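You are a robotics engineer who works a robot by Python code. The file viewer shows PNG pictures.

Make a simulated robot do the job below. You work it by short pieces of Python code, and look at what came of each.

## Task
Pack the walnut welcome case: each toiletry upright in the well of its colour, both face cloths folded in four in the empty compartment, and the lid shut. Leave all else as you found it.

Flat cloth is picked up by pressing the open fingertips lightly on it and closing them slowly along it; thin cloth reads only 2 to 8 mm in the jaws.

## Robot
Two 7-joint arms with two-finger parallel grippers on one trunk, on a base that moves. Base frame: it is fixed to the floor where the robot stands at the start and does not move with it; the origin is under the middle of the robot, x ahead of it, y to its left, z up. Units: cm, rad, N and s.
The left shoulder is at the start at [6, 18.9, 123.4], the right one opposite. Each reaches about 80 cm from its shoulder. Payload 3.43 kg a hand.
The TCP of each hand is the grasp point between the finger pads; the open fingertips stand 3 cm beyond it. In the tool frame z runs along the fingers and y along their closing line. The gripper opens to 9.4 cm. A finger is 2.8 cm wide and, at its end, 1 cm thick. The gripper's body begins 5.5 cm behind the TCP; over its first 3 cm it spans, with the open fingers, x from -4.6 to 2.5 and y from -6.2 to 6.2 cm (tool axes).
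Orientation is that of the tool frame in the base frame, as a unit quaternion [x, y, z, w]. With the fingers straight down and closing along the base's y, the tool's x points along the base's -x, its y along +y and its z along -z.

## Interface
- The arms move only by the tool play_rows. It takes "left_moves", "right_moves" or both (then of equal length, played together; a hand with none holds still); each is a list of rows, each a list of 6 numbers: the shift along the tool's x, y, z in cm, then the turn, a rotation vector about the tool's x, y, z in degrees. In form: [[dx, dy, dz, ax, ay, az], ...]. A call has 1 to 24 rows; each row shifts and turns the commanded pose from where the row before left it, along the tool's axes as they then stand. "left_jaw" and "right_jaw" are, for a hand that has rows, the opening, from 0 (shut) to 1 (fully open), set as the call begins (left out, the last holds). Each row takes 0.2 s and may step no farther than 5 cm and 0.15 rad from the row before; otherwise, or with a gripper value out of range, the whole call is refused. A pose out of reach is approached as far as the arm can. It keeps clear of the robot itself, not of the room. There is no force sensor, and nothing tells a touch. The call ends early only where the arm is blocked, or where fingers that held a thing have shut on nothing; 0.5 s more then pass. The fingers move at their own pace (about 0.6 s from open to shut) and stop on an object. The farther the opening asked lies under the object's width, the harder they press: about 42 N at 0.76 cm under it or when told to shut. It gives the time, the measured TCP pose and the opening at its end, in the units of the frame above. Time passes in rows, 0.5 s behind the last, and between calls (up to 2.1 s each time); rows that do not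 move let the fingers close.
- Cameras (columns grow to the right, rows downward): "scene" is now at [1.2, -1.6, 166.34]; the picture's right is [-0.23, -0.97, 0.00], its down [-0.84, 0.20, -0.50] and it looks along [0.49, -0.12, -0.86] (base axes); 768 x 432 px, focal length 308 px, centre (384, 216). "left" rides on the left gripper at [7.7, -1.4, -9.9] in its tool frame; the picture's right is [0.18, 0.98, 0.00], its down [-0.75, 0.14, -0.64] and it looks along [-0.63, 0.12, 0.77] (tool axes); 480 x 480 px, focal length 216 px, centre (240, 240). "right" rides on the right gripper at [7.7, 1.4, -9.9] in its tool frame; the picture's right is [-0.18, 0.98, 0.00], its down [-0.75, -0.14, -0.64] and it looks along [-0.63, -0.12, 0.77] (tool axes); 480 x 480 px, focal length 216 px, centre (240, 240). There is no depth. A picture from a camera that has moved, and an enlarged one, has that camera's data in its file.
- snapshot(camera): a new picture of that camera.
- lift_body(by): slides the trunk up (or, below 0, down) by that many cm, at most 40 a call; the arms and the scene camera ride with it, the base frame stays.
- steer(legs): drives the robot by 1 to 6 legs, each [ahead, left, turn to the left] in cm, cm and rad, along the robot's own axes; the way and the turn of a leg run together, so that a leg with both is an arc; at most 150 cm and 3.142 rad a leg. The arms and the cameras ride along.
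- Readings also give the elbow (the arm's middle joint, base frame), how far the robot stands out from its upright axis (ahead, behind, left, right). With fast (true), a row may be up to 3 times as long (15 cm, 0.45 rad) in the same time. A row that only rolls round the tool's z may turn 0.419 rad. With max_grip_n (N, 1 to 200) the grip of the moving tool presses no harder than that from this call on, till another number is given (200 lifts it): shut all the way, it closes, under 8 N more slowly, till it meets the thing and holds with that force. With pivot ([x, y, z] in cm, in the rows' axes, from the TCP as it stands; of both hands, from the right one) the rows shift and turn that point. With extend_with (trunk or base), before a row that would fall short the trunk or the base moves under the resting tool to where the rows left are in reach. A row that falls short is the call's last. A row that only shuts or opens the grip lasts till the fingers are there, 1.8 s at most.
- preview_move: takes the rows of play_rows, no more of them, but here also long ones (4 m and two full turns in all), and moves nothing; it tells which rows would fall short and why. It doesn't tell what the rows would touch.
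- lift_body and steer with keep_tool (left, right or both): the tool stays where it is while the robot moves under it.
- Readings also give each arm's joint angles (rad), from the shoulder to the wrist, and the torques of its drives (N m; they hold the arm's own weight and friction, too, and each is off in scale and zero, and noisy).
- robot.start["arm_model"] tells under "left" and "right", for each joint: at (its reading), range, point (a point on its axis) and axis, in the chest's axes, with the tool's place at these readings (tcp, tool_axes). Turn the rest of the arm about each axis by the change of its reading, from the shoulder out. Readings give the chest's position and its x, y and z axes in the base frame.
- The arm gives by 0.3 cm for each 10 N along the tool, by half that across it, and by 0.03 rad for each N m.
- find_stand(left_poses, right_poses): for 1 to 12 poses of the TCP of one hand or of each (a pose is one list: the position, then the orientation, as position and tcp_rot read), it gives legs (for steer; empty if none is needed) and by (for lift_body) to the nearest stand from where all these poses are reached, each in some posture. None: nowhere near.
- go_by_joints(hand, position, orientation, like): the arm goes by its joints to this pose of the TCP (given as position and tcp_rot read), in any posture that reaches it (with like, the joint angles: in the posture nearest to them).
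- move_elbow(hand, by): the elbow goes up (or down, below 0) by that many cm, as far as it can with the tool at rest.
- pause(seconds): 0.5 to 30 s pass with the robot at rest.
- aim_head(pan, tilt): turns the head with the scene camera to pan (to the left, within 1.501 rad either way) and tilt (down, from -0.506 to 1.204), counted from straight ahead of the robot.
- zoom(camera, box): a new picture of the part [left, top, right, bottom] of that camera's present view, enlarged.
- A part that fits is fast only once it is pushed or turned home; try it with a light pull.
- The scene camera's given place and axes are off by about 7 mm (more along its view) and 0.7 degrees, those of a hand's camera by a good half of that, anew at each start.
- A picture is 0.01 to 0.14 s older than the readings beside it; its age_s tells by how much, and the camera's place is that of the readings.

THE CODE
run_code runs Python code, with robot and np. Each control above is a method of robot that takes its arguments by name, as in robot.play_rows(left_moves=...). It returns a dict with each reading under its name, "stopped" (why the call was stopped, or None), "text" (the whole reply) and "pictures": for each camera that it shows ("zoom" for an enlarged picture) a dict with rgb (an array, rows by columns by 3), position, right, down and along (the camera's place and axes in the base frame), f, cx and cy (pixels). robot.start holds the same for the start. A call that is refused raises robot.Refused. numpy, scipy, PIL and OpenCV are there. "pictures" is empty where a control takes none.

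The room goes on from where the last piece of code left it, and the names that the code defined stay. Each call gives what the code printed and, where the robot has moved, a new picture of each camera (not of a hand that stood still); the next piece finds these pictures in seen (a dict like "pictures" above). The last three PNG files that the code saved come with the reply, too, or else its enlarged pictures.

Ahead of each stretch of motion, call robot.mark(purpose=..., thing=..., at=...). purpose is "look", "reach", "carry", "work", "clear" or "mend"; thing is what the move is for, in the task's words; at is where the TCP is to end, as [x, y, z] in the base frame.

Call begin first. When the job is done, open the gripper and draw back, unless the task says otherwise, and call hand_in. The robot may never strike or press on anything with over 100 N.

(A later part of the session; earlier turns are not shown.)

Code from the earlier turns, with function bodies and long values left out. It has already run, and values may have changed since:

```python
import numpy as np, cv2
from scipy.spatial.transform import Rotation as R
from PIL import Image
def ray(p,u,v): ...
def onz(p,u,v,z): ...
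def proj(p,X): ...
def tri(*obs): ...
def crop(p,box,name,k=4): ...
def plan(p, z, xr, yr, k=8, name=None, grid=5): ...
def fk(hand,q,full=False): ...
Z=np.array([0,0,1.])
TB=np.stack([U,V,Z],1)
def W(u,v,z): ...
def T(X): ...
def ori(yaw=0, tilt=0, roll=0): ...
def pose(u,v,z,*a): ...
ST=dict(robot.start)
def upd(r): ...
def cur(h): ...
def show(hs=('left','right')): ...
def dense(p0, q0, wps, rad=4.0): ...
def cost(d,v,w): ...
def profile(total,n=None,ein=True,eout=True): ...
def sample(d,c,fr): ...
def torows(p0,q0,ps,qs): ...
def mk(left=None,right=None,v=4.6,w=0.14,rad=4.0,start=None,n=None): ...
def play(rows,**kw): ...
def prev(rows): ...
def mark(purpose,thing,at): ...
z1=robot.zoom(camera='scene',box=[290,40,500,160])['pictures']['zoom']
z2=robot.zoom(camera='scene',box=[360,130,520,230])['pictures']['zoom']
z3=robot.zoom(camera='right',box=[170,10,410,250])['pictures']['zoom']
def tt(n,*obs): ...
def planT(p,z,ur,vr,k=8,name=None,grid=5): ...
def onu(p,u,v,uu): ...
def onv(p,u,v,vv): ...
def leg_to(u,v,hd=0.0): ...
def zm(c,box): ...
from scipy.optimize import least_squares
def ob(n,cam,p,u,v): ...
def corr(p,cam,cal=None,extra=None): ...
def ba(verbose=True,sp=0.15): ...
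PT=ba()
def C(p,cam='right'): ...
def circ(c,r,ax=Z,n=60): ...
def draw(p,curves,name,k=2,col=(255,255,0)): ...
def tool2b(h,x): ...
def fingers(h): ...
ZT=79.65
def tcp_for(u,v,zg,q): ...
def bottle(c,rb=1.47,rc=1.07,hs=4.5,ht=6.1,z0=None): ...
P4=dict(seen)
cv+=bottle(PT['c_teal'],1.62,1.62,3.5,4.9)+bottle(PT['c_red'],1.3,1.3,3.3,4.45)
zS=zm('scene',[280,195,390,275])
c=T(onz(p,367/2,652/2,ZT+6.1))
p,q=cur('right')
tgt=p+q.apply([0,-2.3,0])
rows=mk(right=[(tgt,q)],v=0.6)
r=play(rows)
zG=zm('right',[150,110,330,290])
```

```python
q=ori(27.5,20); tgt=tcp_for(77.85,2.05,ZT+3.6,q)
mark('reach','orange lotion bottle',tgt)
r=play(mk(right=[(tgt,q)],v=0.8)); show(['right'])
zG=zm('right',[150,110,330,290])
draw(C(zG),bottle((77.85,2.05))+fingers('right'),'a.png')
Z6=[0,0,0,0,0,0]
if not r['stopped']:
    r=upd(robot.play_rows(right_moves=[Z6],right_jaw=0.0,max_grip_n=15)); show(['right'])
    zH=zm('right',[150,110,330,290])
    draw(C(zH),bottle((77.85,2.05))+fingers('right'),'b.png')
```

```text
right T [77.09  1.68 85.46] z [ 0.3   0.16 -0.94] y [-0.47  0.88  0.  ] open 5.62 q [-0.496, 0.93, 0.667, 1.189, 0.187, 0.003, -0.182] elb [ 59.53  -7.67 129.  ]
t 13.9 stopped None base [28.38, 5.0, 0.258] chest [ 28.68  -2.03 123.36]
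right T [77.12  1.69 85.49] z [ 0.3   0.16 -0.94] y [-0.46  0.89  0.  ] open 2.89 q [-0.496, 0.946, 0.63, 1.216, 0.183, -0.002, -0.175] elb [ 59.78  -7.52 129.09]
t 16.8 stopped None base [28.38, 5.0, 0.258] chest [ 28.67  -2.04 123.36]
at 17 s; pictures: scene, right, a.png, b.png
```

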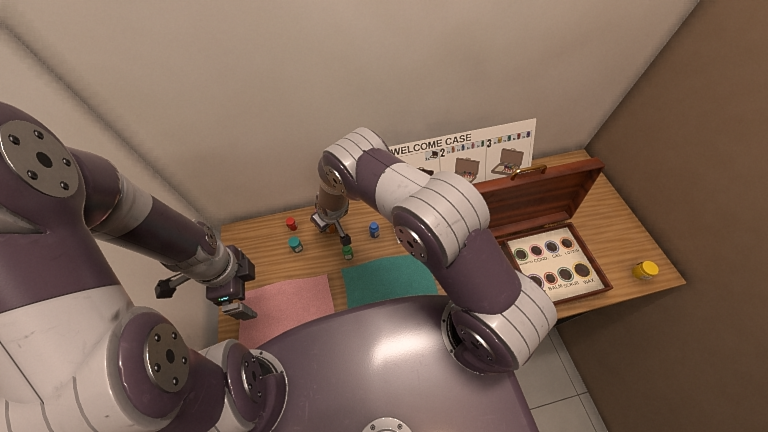

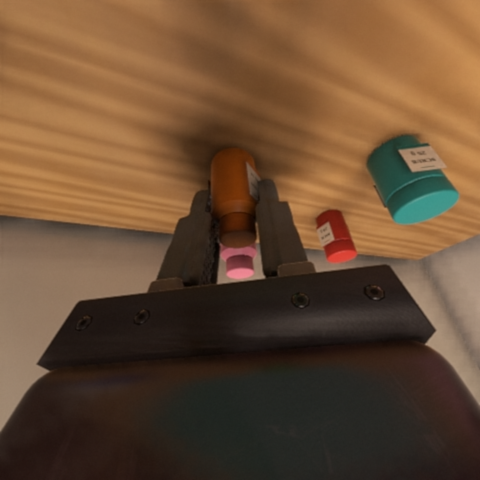

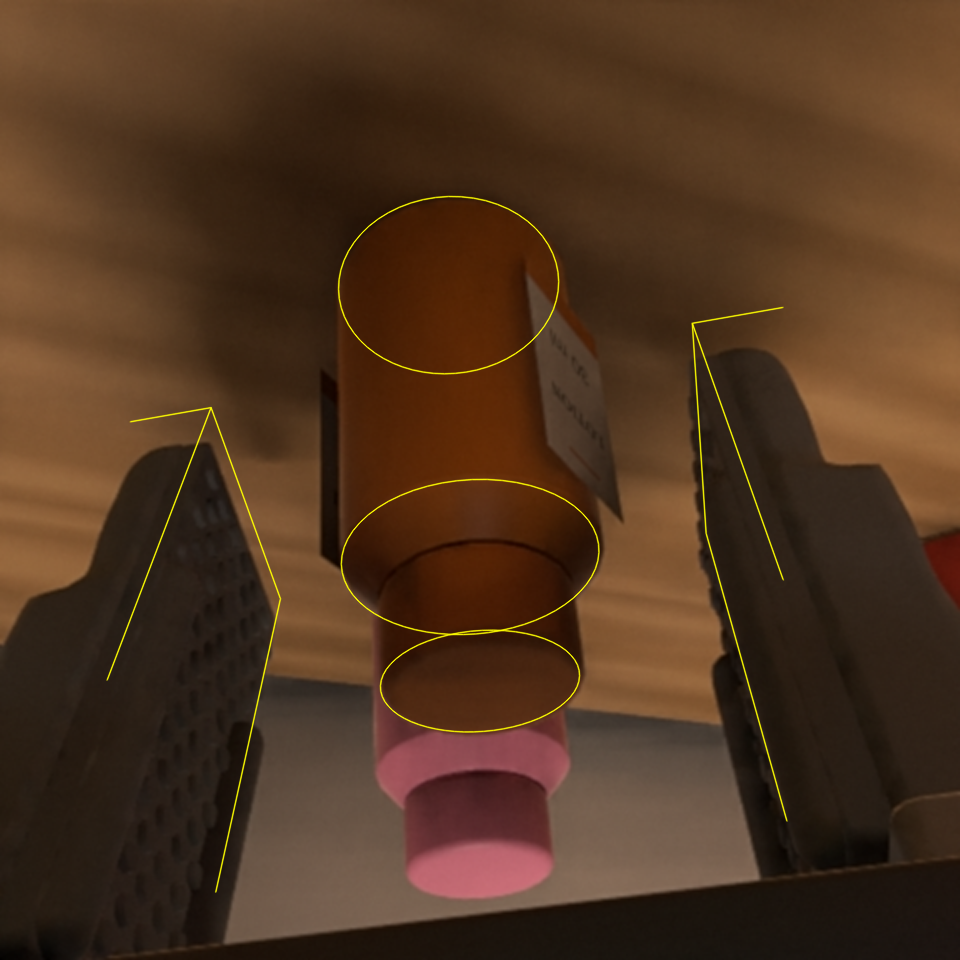

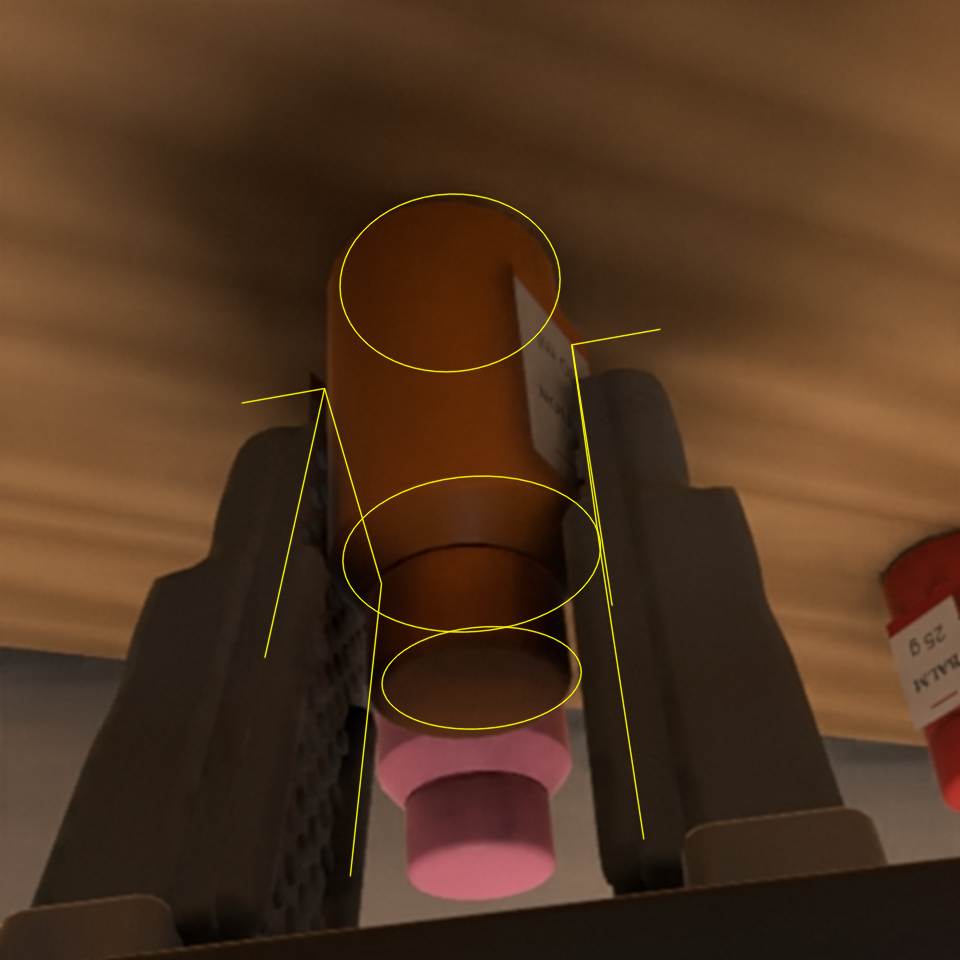

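```python
show()
p,q=cur('right')
b=W(77.85,2.05,ZT)+q.apply([0,-0.14,0])+0.08*np.array([*(q.apply([0,0,1])[:2]/np.linalg.norm(q.apply([0,0,1])[:2])),0])
HB=q.inv().apply(b-p); HA=q.inv().apply(Z); print('bottom in tool',HB,'axis',HA)
def tcp_bottom(u,v,z,q): return W(u,v,z)-q.apply(HB)
qP=ori(-72,20); w=PT['w_orange']
hov=tcp_bottom(w[0],w[1],86.2,qP); print(T(hov))
wps=[(W(76.3,1.3,95),q,3),(W(62,-10,98),ori(0,3),8),(W(53,-30,98),ori(-45,0),8),(W(52,-52,97),ori(-68,14),5),(hov+Z*3,qP,2.5),(hov,qP)]
rows=mk(right=wps,v=4.0,w=0.12); r=prev(rows)
```

```text
left T [ 55.54  19.78 104.01] z [ 0. -0. -1.] y [ 1. -0.  0.] open 9.4 q [0.15, 0.059, 0.524, 2.374, 0.01, 0.183, -1.726] elb [ 47.04  18.51 150.59]
right T [77.12  1.69 85.49] z [ 0.3   0.16 -0.94] y [-0.46  0.89  0.  ] open 2.89 q [-0.496, 0.946, 0.63, 1.216, 0.183, -0.002, -0.175] elb [ 59.78  -7.52 129.09]
t 16.8 stopped None base [28.38, 5.0, 0.258] chest [ 28.67  -2.04 123.36]
bottom in tool [ 1.15 -0.17  5.8 ] axis [-0.34  0.   -0.94]
[ 53.6  -64.1   92.04]
rows 25
every row is in reach
at 17 s; pictures: scene
```

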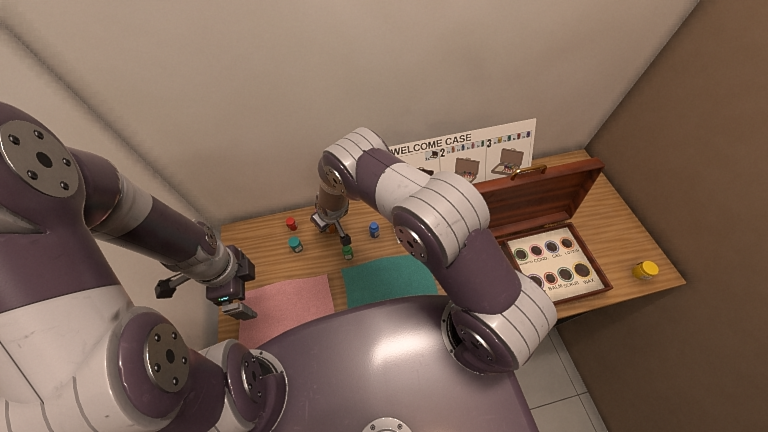

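```python
zL=zm('scene',[465,140,625,250]); zW=zm('scene',[495,215,623,305])
```

```text
at 17 s; pictures: 048_zoom.png, 049_zoom.png
```

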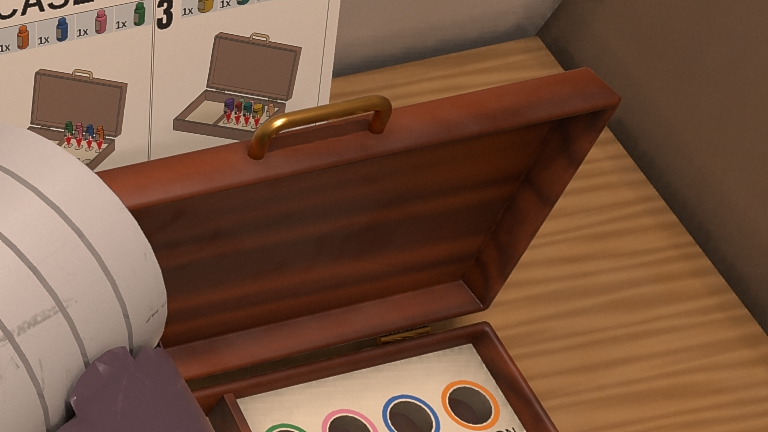

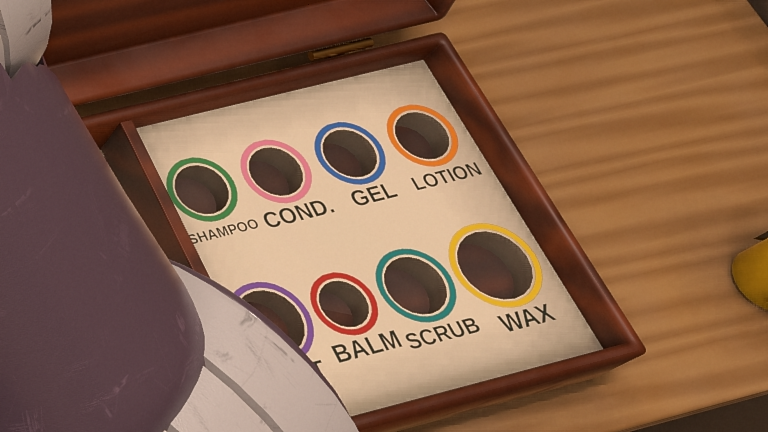

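```python
c1,cL,c2,cW=C(z1,'scene'),C(zL,'scene'),C(z2,'scene'),C(zW,'scene')
tt('lid rim TR',(c1,668,106),(cL,621,99))
tt('lid out TR',(c1,645,93),(cL,587,68))
tt('lid rim BR',(c1,641,312),(cL,487,309))
tt('handle foot L',(c1,418,187),(cL,256,155))
tt('handle foot R',(c1,501,154),(cL,377,129))
tt('handle top',(c1,460,141),(cL,324,112))
tt('hinge R',(c1,587,341),(cL,405,333))
tt('divider top far',(c2,290,101),(cW,128,122),(C(z3),462,243))
tt('case FR top',(cL,487,322),(C(z3),221,430))
tt('case NR top',(cW,646,352),(C(z3),10,333))
tt('insert FR',(cW,425,60),(C(z3),219,411))
tt('insert NR',(cW,603,349),(C(z3),33,318))
```

```text
lid rim TR [ 63.38 -68.44 105.83] [0.04, 0.04]
lid out TR [ 66.56 -68.59 105.14] [0.05, 0.05]
lid rim BR [ 59.63 -68.34  85.49] [0.11, 0.11]
handle foot L [ 65.61 -44.7  105.44] [0.04, 0.04]
handle foot R [ 65.22 -52.52 105.87] [0.04, 0.04]
handle top [ 66.17 -48.78 107.72] [0.12, 0.12]
hinge R [ 59.71 -61.96  84.61] [0.09, 0.09]
divider top far [ 58.52 -47.08  84.33] [0.1, 0.04, 0.07]
case FR top [ 59.12 -68.74  84.1 ] [0.18, 0.18]
case NR top [ 37.95 -66.87  86.29] [0.1, 0.1]
insert FR [ 58.16 -67.69  82.87] [0.11, 0.11]
insert NR [ 38.65 -64.65  86.57] [0.01, 0.01]
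at 17 s; pictures: none, as the robot has not moved
```

```python
import itertools
def boxpts(xr,yr,zr,d=1.2):
    g=[np.linspace(a,b,max(2,int(np.ceil((b-a)/d))+1)) for a,b in(xr,yr,zr)]
    return np.array(list(itertools.product(*g)))
def gpts(h,op):
    s=1 if h=='right' else -1; o=op/2
    return dict(body=boxpts((-4.6,2.5),(-6.2,6.2),(-13,-5.5)),cam=boxpts((5.5,10.2),(s*1.4-2.3,s*1.4+2.3),(-13,-8.2)),
      wrist=boxpts((-4.5,4.5),(-4.5,4.5),(-25,-13),2),
      fing=np.vstack([boxpts((-1.2,1.2),(o,o+1),(1,3),.5),boxpts((-1.2,1.2),(-o-1,-o),(1,3),.5),boxpts((-1.4,1.4),(o,o+1.9),(-5.5,1)),boxpts((-1.4,1.4),(-o-1.9,-o),(-5.5,1))]))
def sdbox(P,lo,hi):
    lo,hi=np.array(lo,float),np.array(hi,float); d=np.abs(P-(lo+hi)/2)-(hi-lo)/2
    return np.linalg.norm(np.maximum(d,0),axis=1)+np.minimum(d.max(1),0)
def obst(P):
    a=np.radians(10.3); Lp=np.stack([(P[:,0]-59.5)*np.cos(a)-(P[:,2]-84.8)*np.sin(a),P[:,1],(P[:,0]-59.5)*np.sin(a)+(P[:,2]-84.8)*np.cos(a)],1)
    lid=np.min([sdbox(Lp,(2.4,-68.8,0.3),(3.4,-28.6,21.4)),sdbox(Lp,(0,-68.8,0.3),(3.4,-67.7,21.4)),sdbox(Lp,(0,-29.7,0.3),(3.4,-28.6,21.4)),
       sdbox(Lp,(0,-68.8,0.3),(3.4,-28.6,1.4)),sdbox(Lp,(0,-68.8,20.3),(3.4,-28.6,21.4)),sdbox(Lp,(1.5,-53,21),(2.8,-44,24.2))],0)
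    b=np.radians(24); Cp=np.stack([(P[:,0]-68.5)*np.cos(b)-(P[:,2]-79.6)*np.sin(b),P[:,1],(P[:,0]-68.5)*np.sin(b)+(P[:,2]-79.6)*np.cos(b)],1)
    case=np.min([sdbox(P,(38.6,-69,79),(39.8,-28.6,84.5)),sdbox(P,(58.3,-69,79),(59.5,-28.6,84.5)),sdbox(P,(38.6,-69,79),(59.5,-67.9,84.5)),sdbox(P,(38.6,-29.8,79),(59.5,-28.6,84.5)),sdbox(P,(38.6,-47.5,79),(59.5,-46.7,84.5)),sdbox(P,(38.6,-69,79),(59.5,-47,82.5))],0)
    return dict(lid=lid,card=sdbox(Cp,(0,-59,0),(1,-17,32)),case=case,walls=np.minimum(np.minimum(88-P[:,0],36-P[:,1]),P[:,1]+96))
def clearance(rows,h='right',op=3.0,start=None):
    p,q=start or cur(h); G=gpts(h,op); best={}
    for i,rw in enumerate(rows[h+'_moves']):
        p=p+q.apply(rw[:3]); q=q*R.from_rotvec(np.radians(rw[3:]))
        for g,pts in G.items():
            for o,d in obst((p+q.apply(pts))@TB).items():
                if d.min()<best.get(o,(99,))[0]: best[o]=(round(float(d.min()),1),g,i)
    print(best); return best
p,q=cur('right')
wps=[(W(76.3,1.3,95),q,3),(W(63,-9,102),ori(-10,3),8),(W(54,-29,104),ori(-60,0),8),(W(51.5,-51,101),ori(-72,12),6),(hov+Z*3,qP,2.5),(hov,qP)]
rows=mk(right=wps,v=4.2,w=0.135); r=prev(rows); b=clearance(rows)
```

```text
rows 25
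every row is in reach
{'lid': (3.3, 'body', 23), 'card': (9.1, 'body', 5), 'case': (4.9, 'fing', 24), 'walls': (6.0, 'body', 0)}
at 17 s; pictures: scene
```

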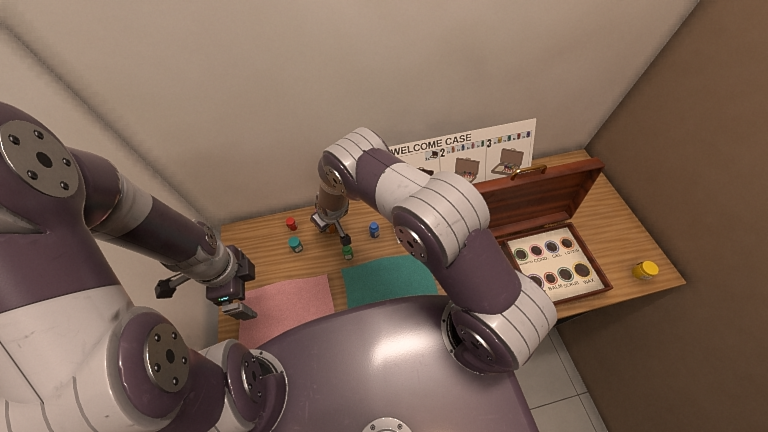

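```python
def mk(left=None,right=None,v=4.6,w=0.14,rad=4.0,start=None,n=None):
    # waypoint: (pos, rot[, corner radius[, speed on the way to it]])
    ds={};cs={};st={}
    for h,wp in(('left',left),('right',right)):
        if wp is None: continue
        st[h]=(start or {}).get(h) or cur(h)
        ds[h]=dense(*st[h],wp,rad); pts,ss,sl=ds[h]
        vs=np.array([a[3] if len(a)>3 else v for a in wp]); seg=np.clip(np.floor((ss[1:]+ss[:-1])/2).astype(int),0,len(wp)-1)
        cs[h]=cost(ds[h],vs[seg],w*np.maximum(vs[seg]/v,0.5))
    fr=profile(max(c[-1] for c in cs.values()),n)
    return {h+'_moves':torows(*st[h],*sample(ds[h],cs[h],fr)) for h in ds}
p,q=cur('right')
hi=hov+Z*3.5
wps=[(W(76.6,1.4,93),q,3,2.0),(W(63,-9,102),ori(-10,3),8),(W(54,-29,104),ori(-60,0),8),(W(51.5,-51,101),ori(-72,12),6),(hi,qP,2,3.0)]
rows=mk(right=wps,v=4.6,w=0.14); print(len(rows['right_moves'])); b=clearance(rows)
mark('carry','orange lotion bottle',hi)
r=play(rows); show(['right'])
def wells(rh=None):
    RH=dict(green=1.65,pink=1.65,blue=1.65,orange=1.65,purple=1.92,red=1.43,teal=1.8,yellow=2.1)
    return [circ(W(*PT['w_'+n]),RH[n]) for n in RH]
def held(rb=1.47,rc=1.07,hs=4.5,ht=6.1):
    p,q=cur('right'); b=p+q.apply(HB); a=q.apply(HA)
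    return [circ(b,rb,a),circ(b+a*hs,rb,a),circ(b+a*ht,rc,a)]
zI=zm('right',[120,0,400,280])
draw(C(zI),wells()+held(),'a.png')
```

```text
27
{'lid': (3.1, 'body', 26), 'card': (8.8, 'body', 6), 'case': (8.2, 'fing', 26), 'walls': (5.9, 'body', 0)}
right T [ 53.4  -64.12  95.44] z [ 0.1  -0.32 -0.94] y [0.95 0.31 0.  ] open 2.89 q [1.133, 0.597, 0.682, 1.41, -0.34, 0.115, 0.454] elb [ 44.91 -43.92 137.7 ]
t 23.6 stopped None base [28.38, 5.0, 0.258] chest [ 28.58  -2.32 123.28]
at 24 s; pictures: scene, right, a.png
```

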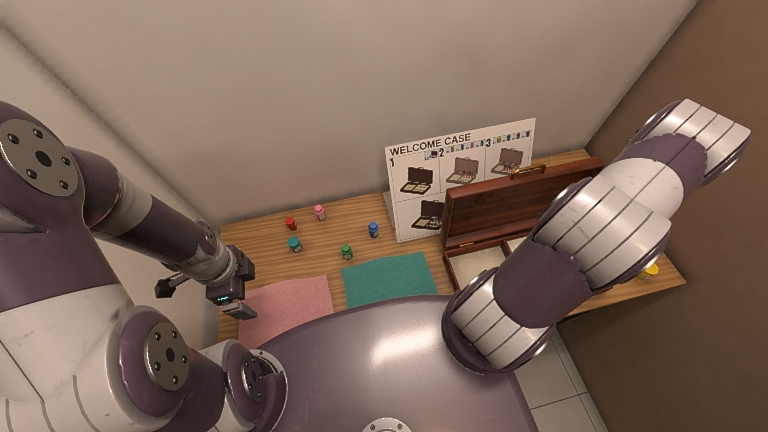

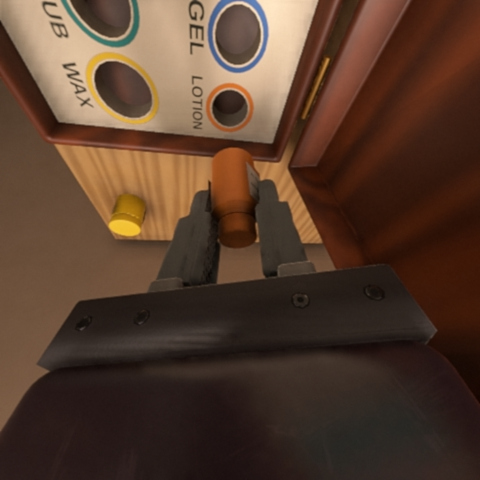

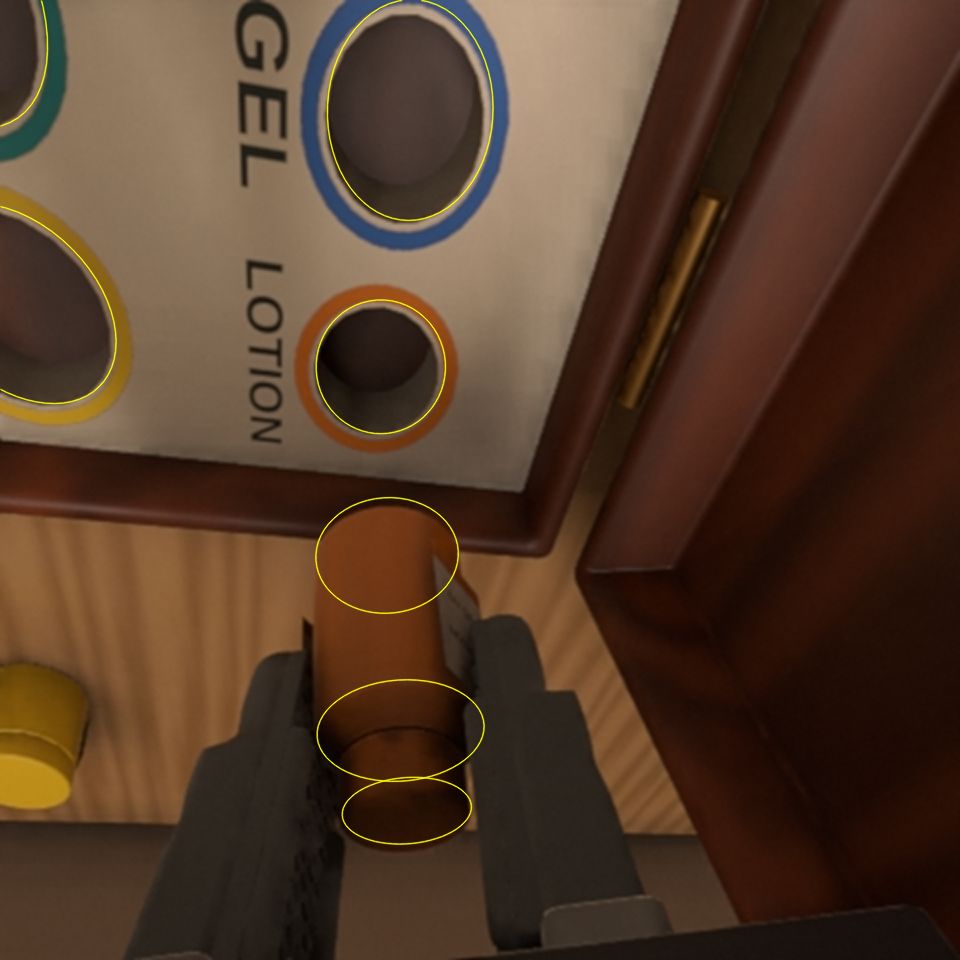

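```python
from scipy.ndimage import map_coordinates, gaussian_filter
def projN(p,X):
    D=np.asarray(X)-p['position']; z=D@p['along']; return np.stack([p['cx']+p['f']*(D@p['right'])/z,p['cy']+p['f']*(D@p['down'])/z],-1)
def samp(p,X):
    uv=projN(p,X); im=p['rgb'].astype(float)
    out=np.stack([map_coordinates(im[...,k],[uv[...,1]-0.5,uv[...,0]-0.5],order=1,cval=np.nan) for k in range(3)],-1); return out
def fitcirc(P):
    s=least_squares(lambda x:np.linalg.norm(P-x[:2],axis=1)-x[2],[*P.mean(0),np.linalg.norm(P-P.mean(0),axis=1).mean()],loss='soft_l1',f_scale=0.02)
    return s.x,s.fun
def ringfit(p,c,z,r0,dr=0.22,minstep=10):
    # circle edge of radius about r0 round c (table u,v) on plane z
    c=np.array(c[:2],float); x=np.r_[c,r0]
    for it,d in enumerate((dr,0.12,0.1)):
        th=np.linspace(0,2*np.pi,90,endpoint=False); rs=x[2]+np.linspace(-d-0.05,d+0.05,41)
        uv=x[None,None,:2]+rs[None,:,None]*np.stack([np.cos(th),np.sin(th)],-1)[:,None,:]
        col=samp(p,np.concatenate([uv,np.full(uv.shape[:2]+(1,),z)],-1)@TB.T)
        k=max(1,int(0.04/(rs[1]-rs[0]))); g=np.linalg.norm(col[:,2*k:]-col[:,:-2*k],axis=-1); rm=rs[k:-k]
        pts=[]
        for i in range(len(th)):
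            if np.isnan(g[i]).any() or g[i].max()<minstep: continue
            j=g[i].argmax(); wgt=np.clip(g[i]-0.7*g[i].max(),0,None)*(np.abs(rm-rm[j])<0.08)
            rr=(wgt@rm)/wgt.sum(); pts.append(x[:2]+rr*np.array([np.cos(th[i]),np.sin(th[i])]))
        if len(pts)<15: return None
        x,f=fitcirc(np.array(pts))
    return x,len(pts),int((np.abs(f)<0.03).sum())
RO=dict(green=2.0,pink=2.0,blue=2.0,orange=2.0,purple=2.32,red=1.82,teal=2.18,yellow=2.52)
zI2=zm('right',[60,0,300,240])
for nm,pp in(('now',C(zI2)),('first',C(z3)),('scene',cW)):
    for n in RO:
        if nm=='now' and n not in('orange','blue','yellow'): continue
        o=ringfit(pp,PT['w_'+n],82.5,RO[n])
        if o is None: continue
        hfit=ringfit(pp,o[0],82.5,o[0][2]-0.45,0.1)
        print(nm,n,np.round(o[0],3).tolist(),o[1:],'hole',None if hfit is None else (np.round(hfit[0],3).tolist(),hfit[1:]))
zJ=zm('right',[190,130,280,220])
draw(C(zJ),held(),'a.png')
```

```text
now blue [53.929, -60.101, 1.809] (72, 35) hole ([53.726, -60.216, 1.547], (71, 61))
now orange [53.824, -64.916, 1.817] (90, 33) hole ([53.613, -65.105, 1.573], (90, 90))
now yellow [45.224, -64.512, 2.383] (90, 26) hole ([45.087, -64.675, 2.073], (90, 90))
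first green [53.985, -50.222, 1.894] (90, 42) hole ([53.954, -50.428, 1.55], (90, 90))
first pink [53.779, -55.036, 1.845] (90, 42) hole ([53.868, -55.272, 1.544], (90, 90))
first blue [53.742, -60.016, 1.906] (90, 39) hole ([53.783, -60.163, 1.53], (90, 88))
first orange [53.731, -65.031, 2.06] (90, 89) hole ([53.697, -64.999, 1.525], (90, 88))
first purple [45.375, -50.031, 2.181] (90, 35) hole ([45.463, -50.299, 1.91], (90, 90))
first red [45.283, -54.814, 1.696] (90, 46) hole ([45.386, -54.947, 1.357], (90, 90))
first teal [45.199, -59.374, 2.046] (90, 41) hole ([45.309, -59.489, 1.697], (90, 90))
first yellow [44.993, -64.609, 2.351] (90, 42) hole ([45.223, -64.574, 2.039], (90, 90))
scene green [54.198, -50.415, 1.847] (90, 35) hole ([53.91, -50.372, 1.585], (90, 90))
scene pink [53.843, -55.288, 2.096] (90, 90) hole ([53.83, -55.26, 1.585], (90, 90))
scene blue [53.809, -60.019, 1.915] (90, 39) hole ([53.752, -60.201, 1.585], (90, 90))
scene orange [53.776, -64.829, 1.83] (90, 30) hole ([53.675, -65.089, 1.585], (90, 90))
scene purple [45.521, -50.011, 2.24] (51, 22) hole ([45.394, -50.285, 1.902], (56, 50))
scene red [45.296, -54.967, 1.882] (90, 90) hole ([45.287, -54.939, 1.387], (90, 90))
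scene teal [45.222, -59.558, 2.235] (90, 90) hole ([45.213, -59.525, 1.737], (90, 88))
scene yellow [45.324, -64.455, 2.333] (90, 29) hole ([45.129, -64.671, 2.087], (90, 90))
at 24 s; pictures: a.png
```

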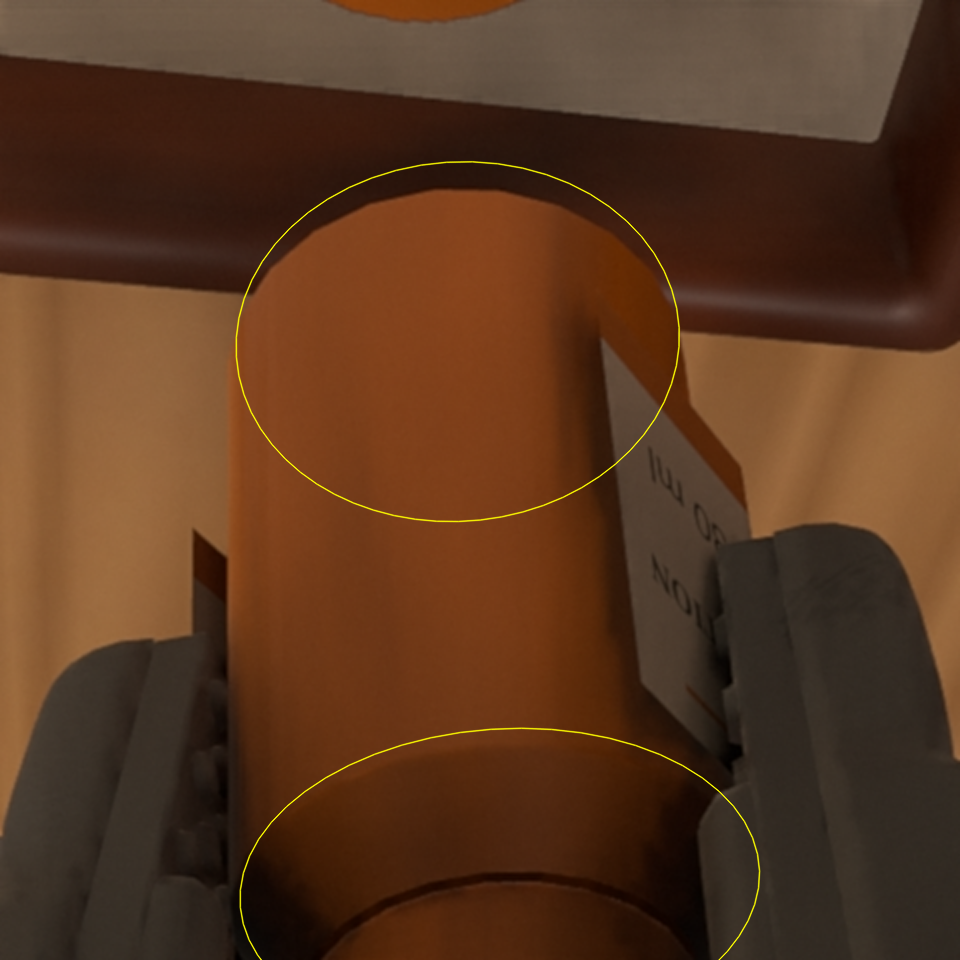

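```python
zK=zm('right',[150,110,330,290])
def enh(a,g=0.6): return (255*(a/255.)**g).astype('u1')
A=np.hstack([enh(zG['rgb'][70:400,130:330]),enh(zH['rgb'][70:400,130:330]),enh(zK['rgb'][70:400,130:330])])
A=cv2.resize(A,None,fx=2.5,fy=2.5,interpolation=cv2.INTER_CUBIC)
for y in range(0,A.shape[0],50): A[y,::6]=(255,255,0)
Image.fromarray(A).save('a.png')
```

```text
at 24 s; pictures: a.png
```

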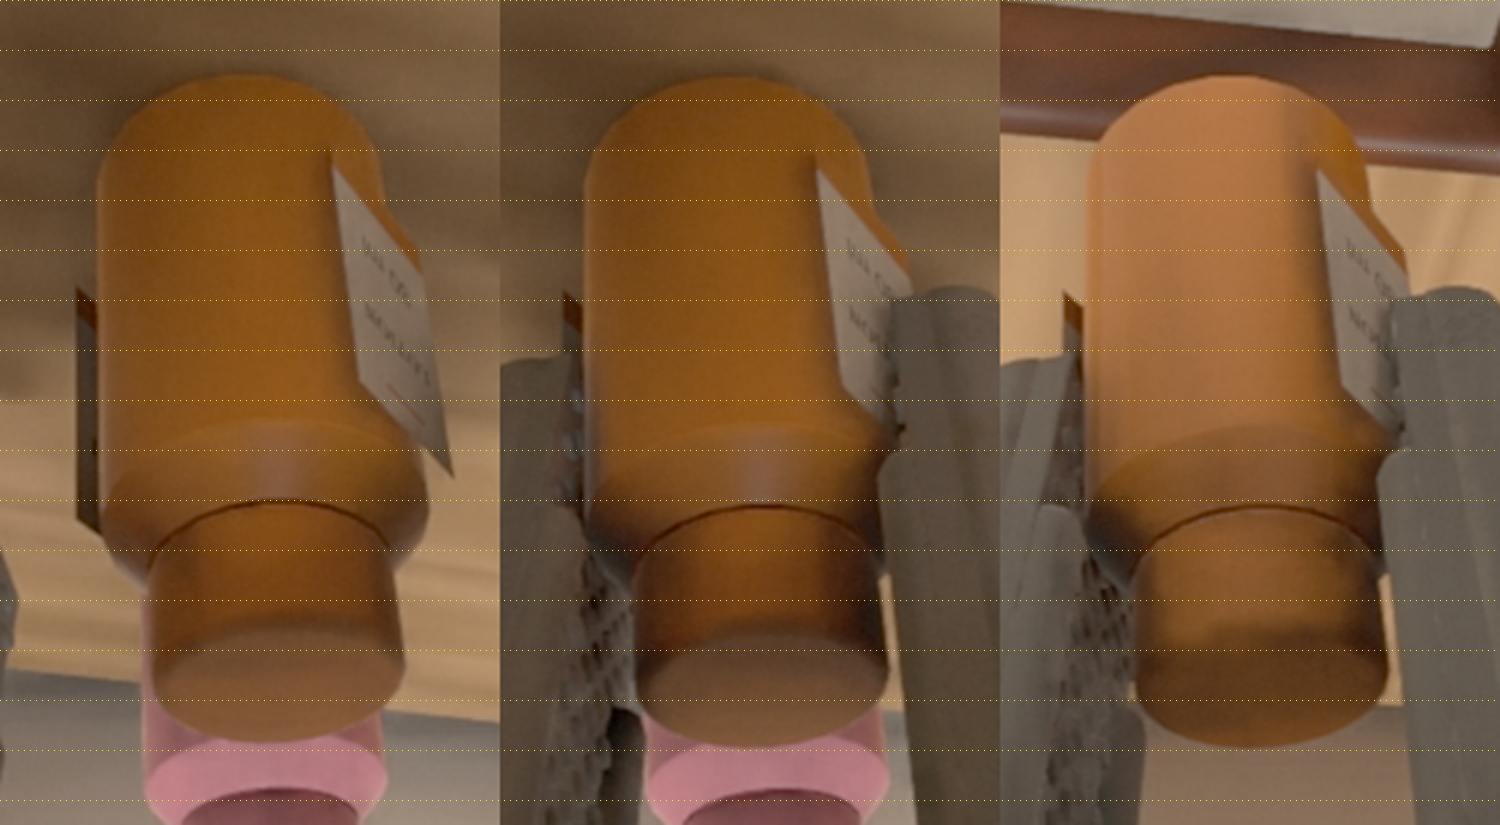

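```python
def camM(p): return np.stack([p['right'],p['down'],p['along']],1)
def arcfit(p,c,z,r0,span=75,dr=0.25,fix=False):
    # near arc of a standing cylinder's bottom on plane z
    c=np.array(c[:2],float); x=np.r_[c,r0]; cam=T(p['position'])[:2]
    for d in(dr,0.12,0.08):
        a0=np.arctan2(*(cam-x[:2])[::-1]); th=a0+np.radians(np.linspace(-span,span,50)); rs=x[2]+np.linspace(-d-0.05,d+0.05,41)
        uv=x[None,None,:2]+rs[None,:,None]*np.stack([np.cos(th),np.sin(th)],-1)[:,None,:]
        col=samp(p,np.concatenate([uv,np.full(uv.shape[:2]+(1,),z)],-1)@TB.T)
        k=max(1,int(0.04/(rs[1]-rs[0]))); g=np.linalg.norm(col[:,2*k:]-col[:,:-2*k],axis=-1); rm=rs[k:-k]; pts=[]
        for i in range(len(th)):
            if np.isnan(g[i]).any() or g[i].max()<4: continue
            j=g[i].argmax(); wgt=np.clip(g[i]-0.7*g[i].max(),0,None)*(np.abs(rm-rm[j])<0.08)
            pts.append(x[:2]+(wgt@rm)/wgt.sum()*np.array([np.cos(th[i]),np.sin(th[i])]))
        pts=np.array(pts)
        if fix:
            s=least_squares(lambda y:np.linalg.norm(pts-y,axis=1)-r0,x[:2],loss='soft_l1',f_scale=0.02); x=np.r_[s.x,r0]; f=s.fun
        else: x,f=fitcirc(pts)
    return x,len(pts),int((np.abs(f)<0.03).sum())
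pH=C(zH); pK=dict(pH); pK['rgb']=zK['rgb']
print(arcfit(pK,(77.95,1.95),79.68,1.47,88)); print(arcfit(pH,(77.95,1.95),79.68,1.47,88))
o=arcfit(pK,(77.95,1.95),79.68,1.47,88)[0]
HC=camM(pH).T@(W(o[0],o[1],ZT)-pH['position']); HCA=camM(pH).T@Z; HR=o[2]
def heldnow(p): return T(p['position']+camM(p)@HC),T(camM(p)@HCA)
pn=C(zI2); print('held',heldnow(pn))
HOLE=dict(green=1.58,pink=1.58,blue=1.58,orange=1.58,purple=1.92,red=1.39,teal=1.735,yellow=2.085)
WP={n:PT['w_'+n].copy() for n in HOLE}
for n,xy in dict(green=(53.91,-50.38),pink=(53.82,-55.26),blue=(53.73,-60.2),orange=(53.61,-65.1),purple=(45.38,-50.28),red=(45.28,-54.94),teal=(45.19,-59.52),yellow=(45.09,-64.67)).items(): WP[n][:2]=xy
def heldc(p,rb=None):
    b,a=heldnow(p); return [circ(W(*b),rb or HR,W(*a))]
def wellc(): return [circ(W(*WP[n]),HOLE[n]) for n in HOLE]
draw(C(zJ),heldc(C(zJ)),'a.png')
```

```text
(array([78.  ,  1.97,  1.52]), 50, 49)
(array([78.04,  1.99,  1.54]), 50, 50)
held (array([ 53.53, -65.21,  89.58]), array([ 0.  , -0.01,  1.  ]))
at 24 s; pictures: a.png
```

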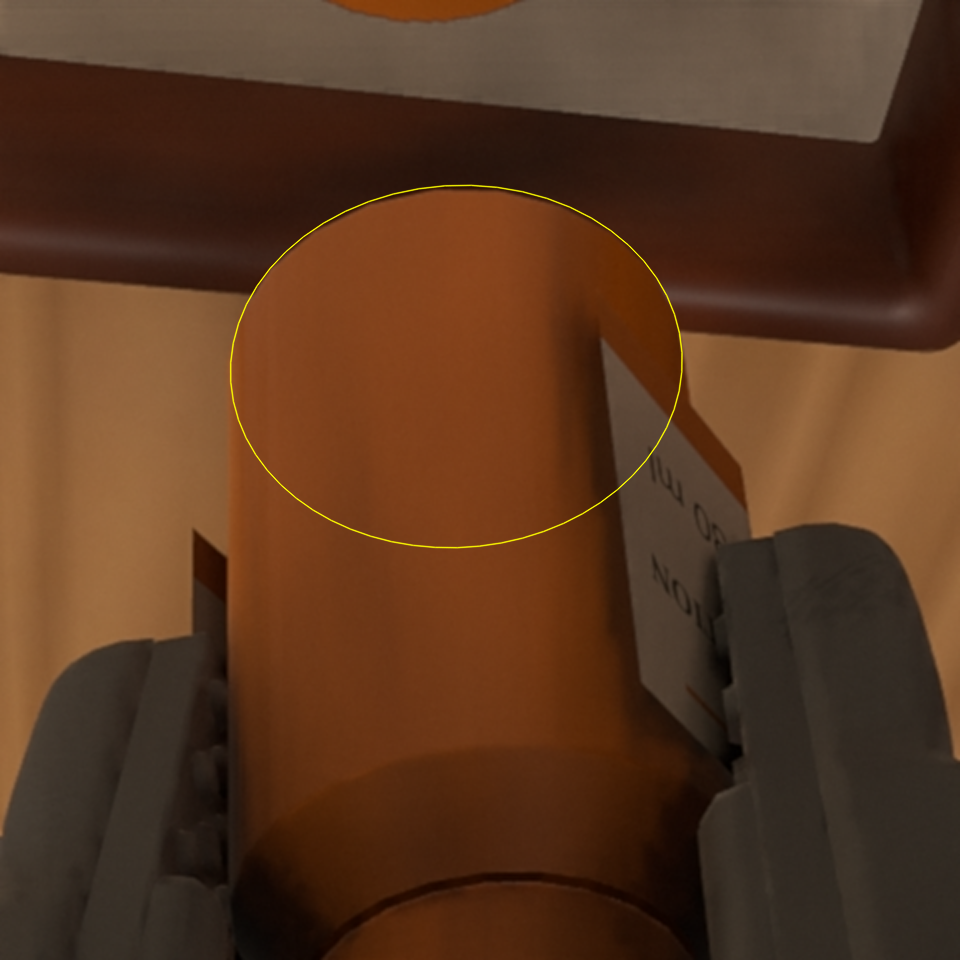

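```python
def shift(d,v=1.5,h='right',**kw):
    # d in table axes
    p,q=cur(h); r=play(mk(**{h:[(p+TB@np.array(d,float),q)]},v=v),**kw); show([h]); return r
def holefit(p,n,arc=None):
    # hole edge of well n; the part hidden by the held thing is left out
    x=np.r_[WP[n][:2],HOLE[n]]; b,a=heldnow(p); cam=T(p['position'])
    for d in(0.2,0.1,0.08):
        th=np.linspace(0,2*np.pi,120,endpoint=False); rs=x[2]+np.linspace(-d-0.04,d+0.04,41)
        uv=x[None,None,:2]+rs[None,:,None]*np.stack([np.cos(th),np.sin(th)],-1)[:,None,:]
        P3_=np.concatenate([uv,np.full(uv.shape[:2]+(1,),82.5)],-1); col=samp(p,P3_@TB.T); lum=col.sum(-1)
        k=max(1,int(0.04/(rs[1]-rs[0]))); g=lum[:,2*k:]-lum[:,:-2*k]; rm=rs[k:-k]; pts=[]
        for i in range(len(th)):
            P=P3_[i,20]; hid=False
            for zz in np.linspace(max(b[2],82.5),b[2]+6,25):
                Q=P+(cam-P)*(zz-P[2])/(cam[2]-P[2])
                if np.linalg.norm(Q[:2]-b[:2])<HR+(0.12 if zz<b[2]+2.3 else 1.2): hid=True;break
            if hid or np.isnan(g[i]).any() or g[i].max()<20: continue
            j=g[i].argmax(); wgt=np.clip(g[i]-0.7*g[i].max(),0,None)*(np.abs(rm-rm[j])<0.08)
            pts.append(x[:2]+(wgt@rm)/wgt.sum()*np.array([np.cos(th[i]),np.sin(th[i])]))
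        if len(pts)<12: return None
        s=least_squares(lambda y:np.linalg.norm(np.array(pts)-y,axis=1)-HOLE[n],x[:2],loss='soft_l1',f_scale=0.02); x[:2]=s.x
    return x[:2],len(pts),int((np.abs(s.fun)<0.03).sum())
def look(n,name='a.png',half=55):
    p0=C(seen_now()); c=proj(p0,p0['position']+camM(p0)@HC); c2=proj(p0,W(*WP[n])); m=(c+c2)/2; hh=max(half,abs(c-c2).max()/2+40)
    m=np.clip(m,hh,480-hh); p=C(zm('right',[m[0]-hh,m[1]-hh,m[0]+hh,m[1]+hh])); b,a=heldnow(p); o=holefit(p,n)
    print('held',np.round(b,2).tolist(),np.round(a,3).tolist(),'hole',o)
    if o is not None and o[2]>0.7*o[1]: WP[n][:2]=o[0]
    draw(p,heldc(p)+[circ(W(*WP[n]),HOLE[n])],name); print('offset',WP[n]-b)
    return WP[n]-b
def seen_now(): return robot.snapshot(camera='right')['pictures']['right']
HR=1.5
b,a=heldnow(pn); d=WP['orange']-b+[0,0,0.7]
mark('carry','orange lotion bottle',cur('right')[0]+TB@d)
r=shift(d,1.6)
d=look('orange')
```

```text
right T [ 53.56 -63.99  89.06] z [ 0.1  -0.32 -0.94] y [0.95 0.31 0.  ] open 2.89 q [1.127, 0.688, 0.902, 1.134, -0.497, 0.084, 0.614] elb [ 45.37 -44.56 131.8 ]
t 25.3 stopped None base [28.38, 5.0, 0.258] chest [ 28.57  -2.3  123.28]
held [53.68, -65.11, 83.21] [0.001, -0.005, 1.0] hole (array([ 53.59, -65.2 ]), 57, 57)
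offset [-0.09 -0.1  -0.71]
at 25 s; pictures: scene, right, a.png
```

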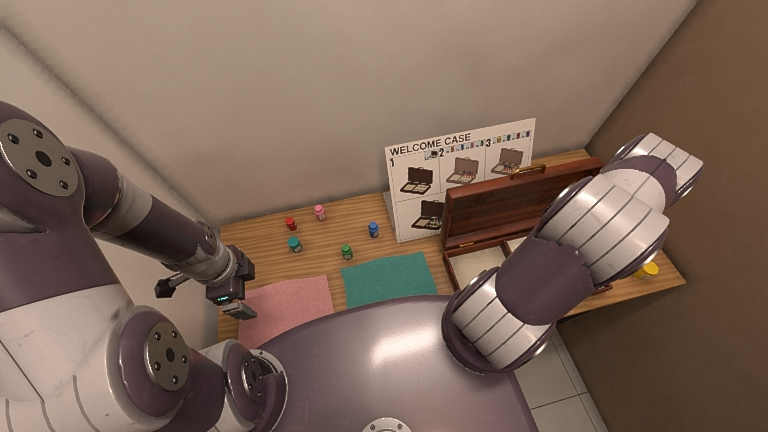

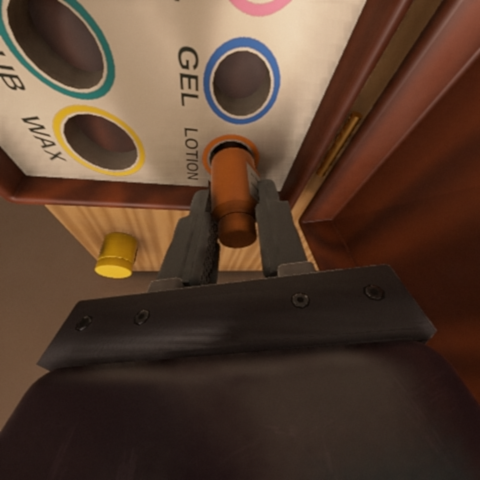

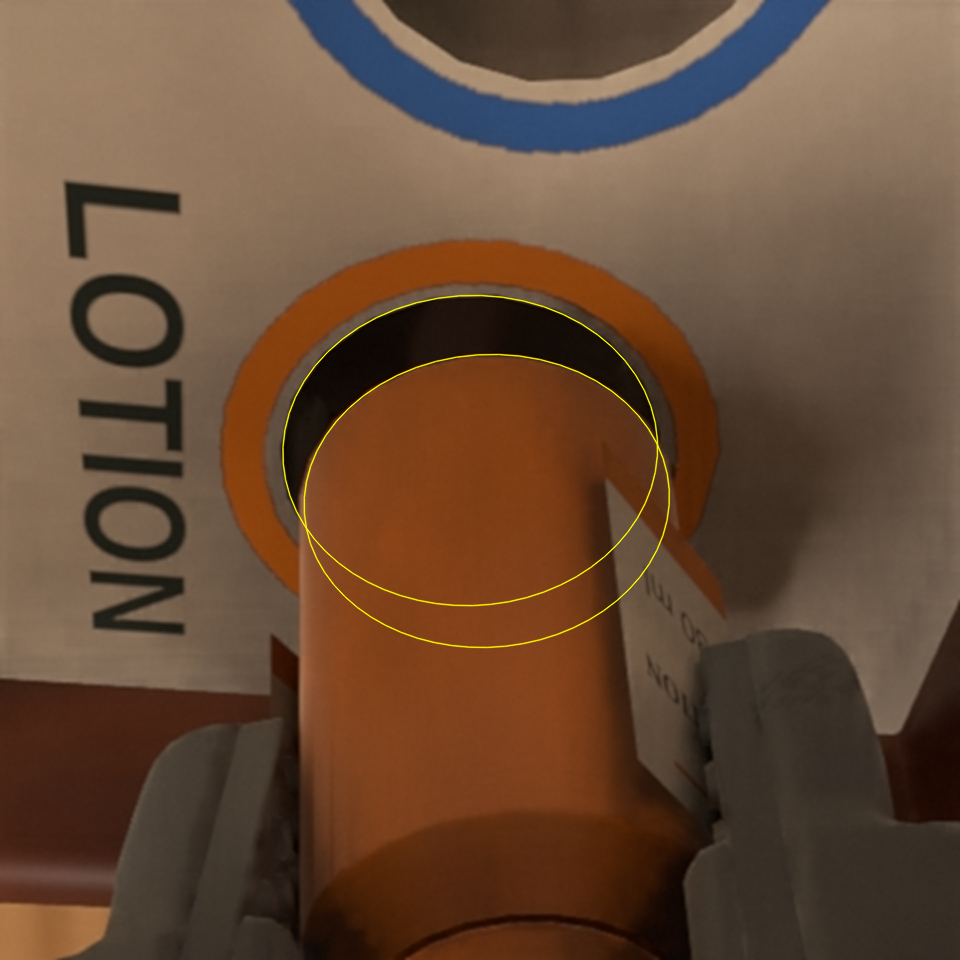

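```python
def steps(ds,h='right',**kw):
    p,q=cur(h); rows=[[float(x) for x in q.inv().apply(TB@np.array(d,float))]+[0,0,0] for d in ds]
    r=play({h+'_moves':rows},**kw); show([h]); return r
mark('carry','orange lotion bottle',cur('right')[0]+TB@(d+[0,0,-2.0]))
r=steps([[d[0],d[1],-0.2],[0,0,-0.2],[0,0,-0.3],[0,0,-0.3],[0,0,-0.3]])
d=look('orange')
```

```text
right T [ 53.43 -64.11  87.72] z [ 0.1  -0.32 -0.94] y [0.95 0.31 0.  ] open 2.89 q [1.133, 0.721, 0.93, 1.079, -0.513, 0.08, 0.628] elb [ 45.34 -44.67 130.49]
t 26.6 stopped None base [28.38, 5.0, 0.258] chest [ 28.57  -2.33 123.28]
held [53.54, -65.22, 81.84] [0.001, -0.005, 1.0] hole None
offset [0.04 0.02 0.66]
at 27 s; pictures: scene, right, a.png
```

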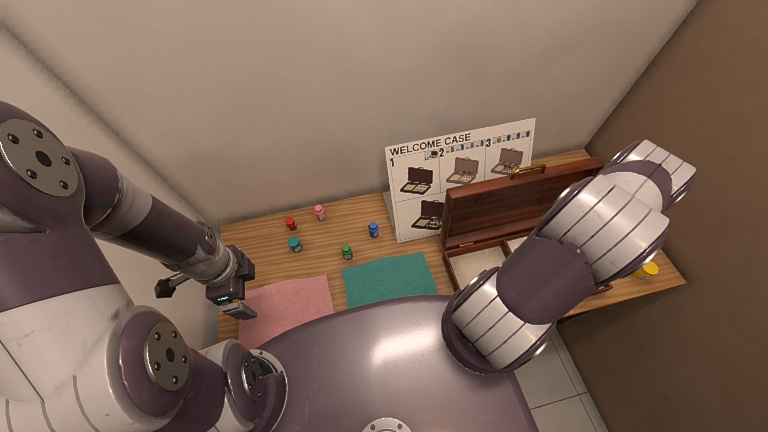

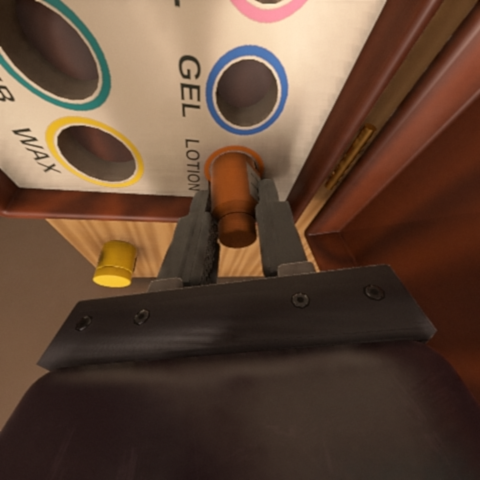

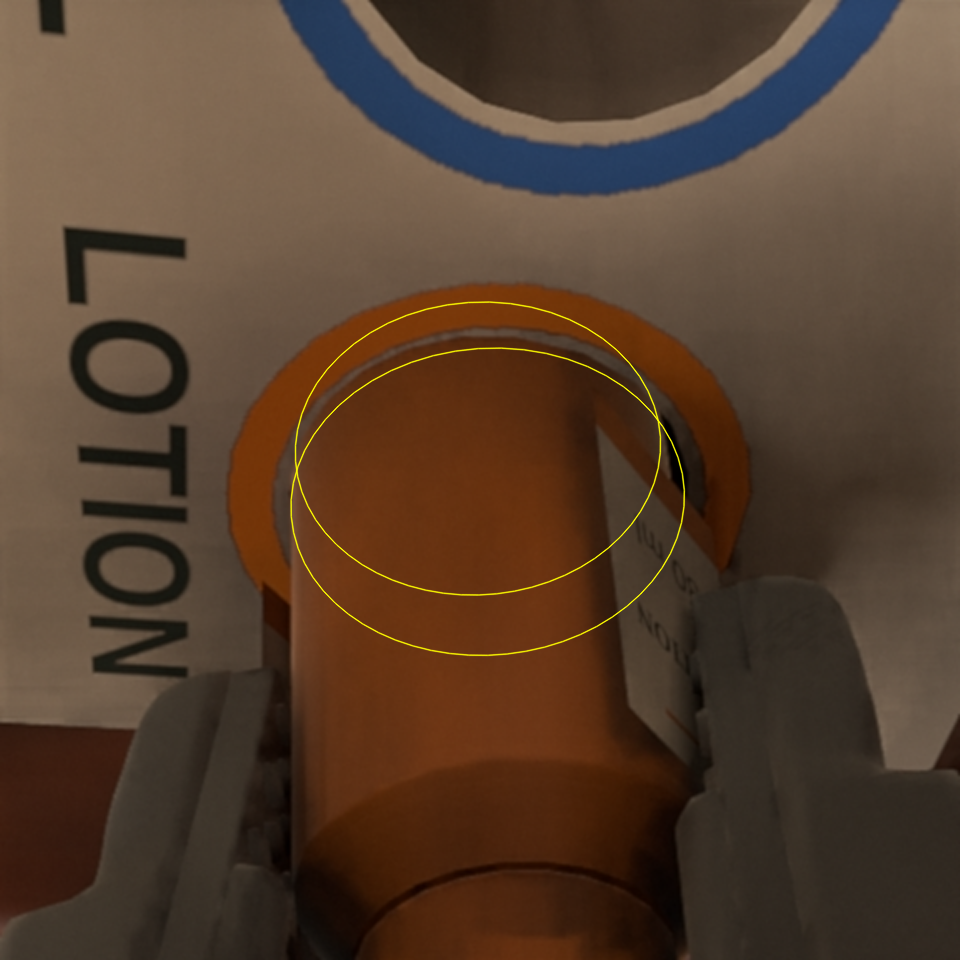

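```python
pI=C(zI)
for z in(80.0,80.3,80.6,80.9):
    print(z,[round(float(np.linalg.norm(T(onz(pI,a/2,b/2,z))[:2]-WP[n][:2])),2) for n,a,b in(('blue',400,183),('orange',375,391))])
```

```text
80.0 [1.76, 1.71]
80.3 [1.66, 1.54]
80.6 [1.56, 1.38]
80.9 [1.46, 1.21]
at 27 s; pictures: none, as the robot has not moved
```

```python
mark('carry','orange lotion bottle',cur('right')[0]-Z*1.4)
r=steps([[0,0,-0.5],[0,0,-0.5],[0,0,-0.4]])
mark('clear','orange lotion bottle',cur('right')[0]+Z*8)
r=upd(robot.play_rows(right_moves=[Z6],right_jaw=0.42)); show(['right'])
zS=zm('scene',[360,120,488,250])
zK=zm('right',[150,110,330,290])
```

```text
right T [ 53.48 -64.13  86.35] z [ 0.1  -0.32 -0.94] y [0.95 0.31 0.  ] open 2.89 q [1.131, 0.756, 0.958, 1.018, -0.527, 0.079, 0.642] elb [ 45.41 -44.78 129.21]
t 27.5 stopped None base [28.38, 5.0, 0.258] chest [ 28.58  -2.32 123.28]
right T [ 53.46 -64.1   86.34] z [ 0.1  -0.32 -0.94] y [0.95 0.31 0.  ] open 3.98 q [1.131, 0.757, 0.956, 1.019, -0.527, 0.079, 0.641] elb [ 45.41 -44.78 129.21]
t 28.1 stopped None base [28.38, 5.0, 0.258] chest [ 28.58  -2.31 123.28]
at 28 s; pictures: scene, right, 069_zoom.png, 070_zoom.png
```

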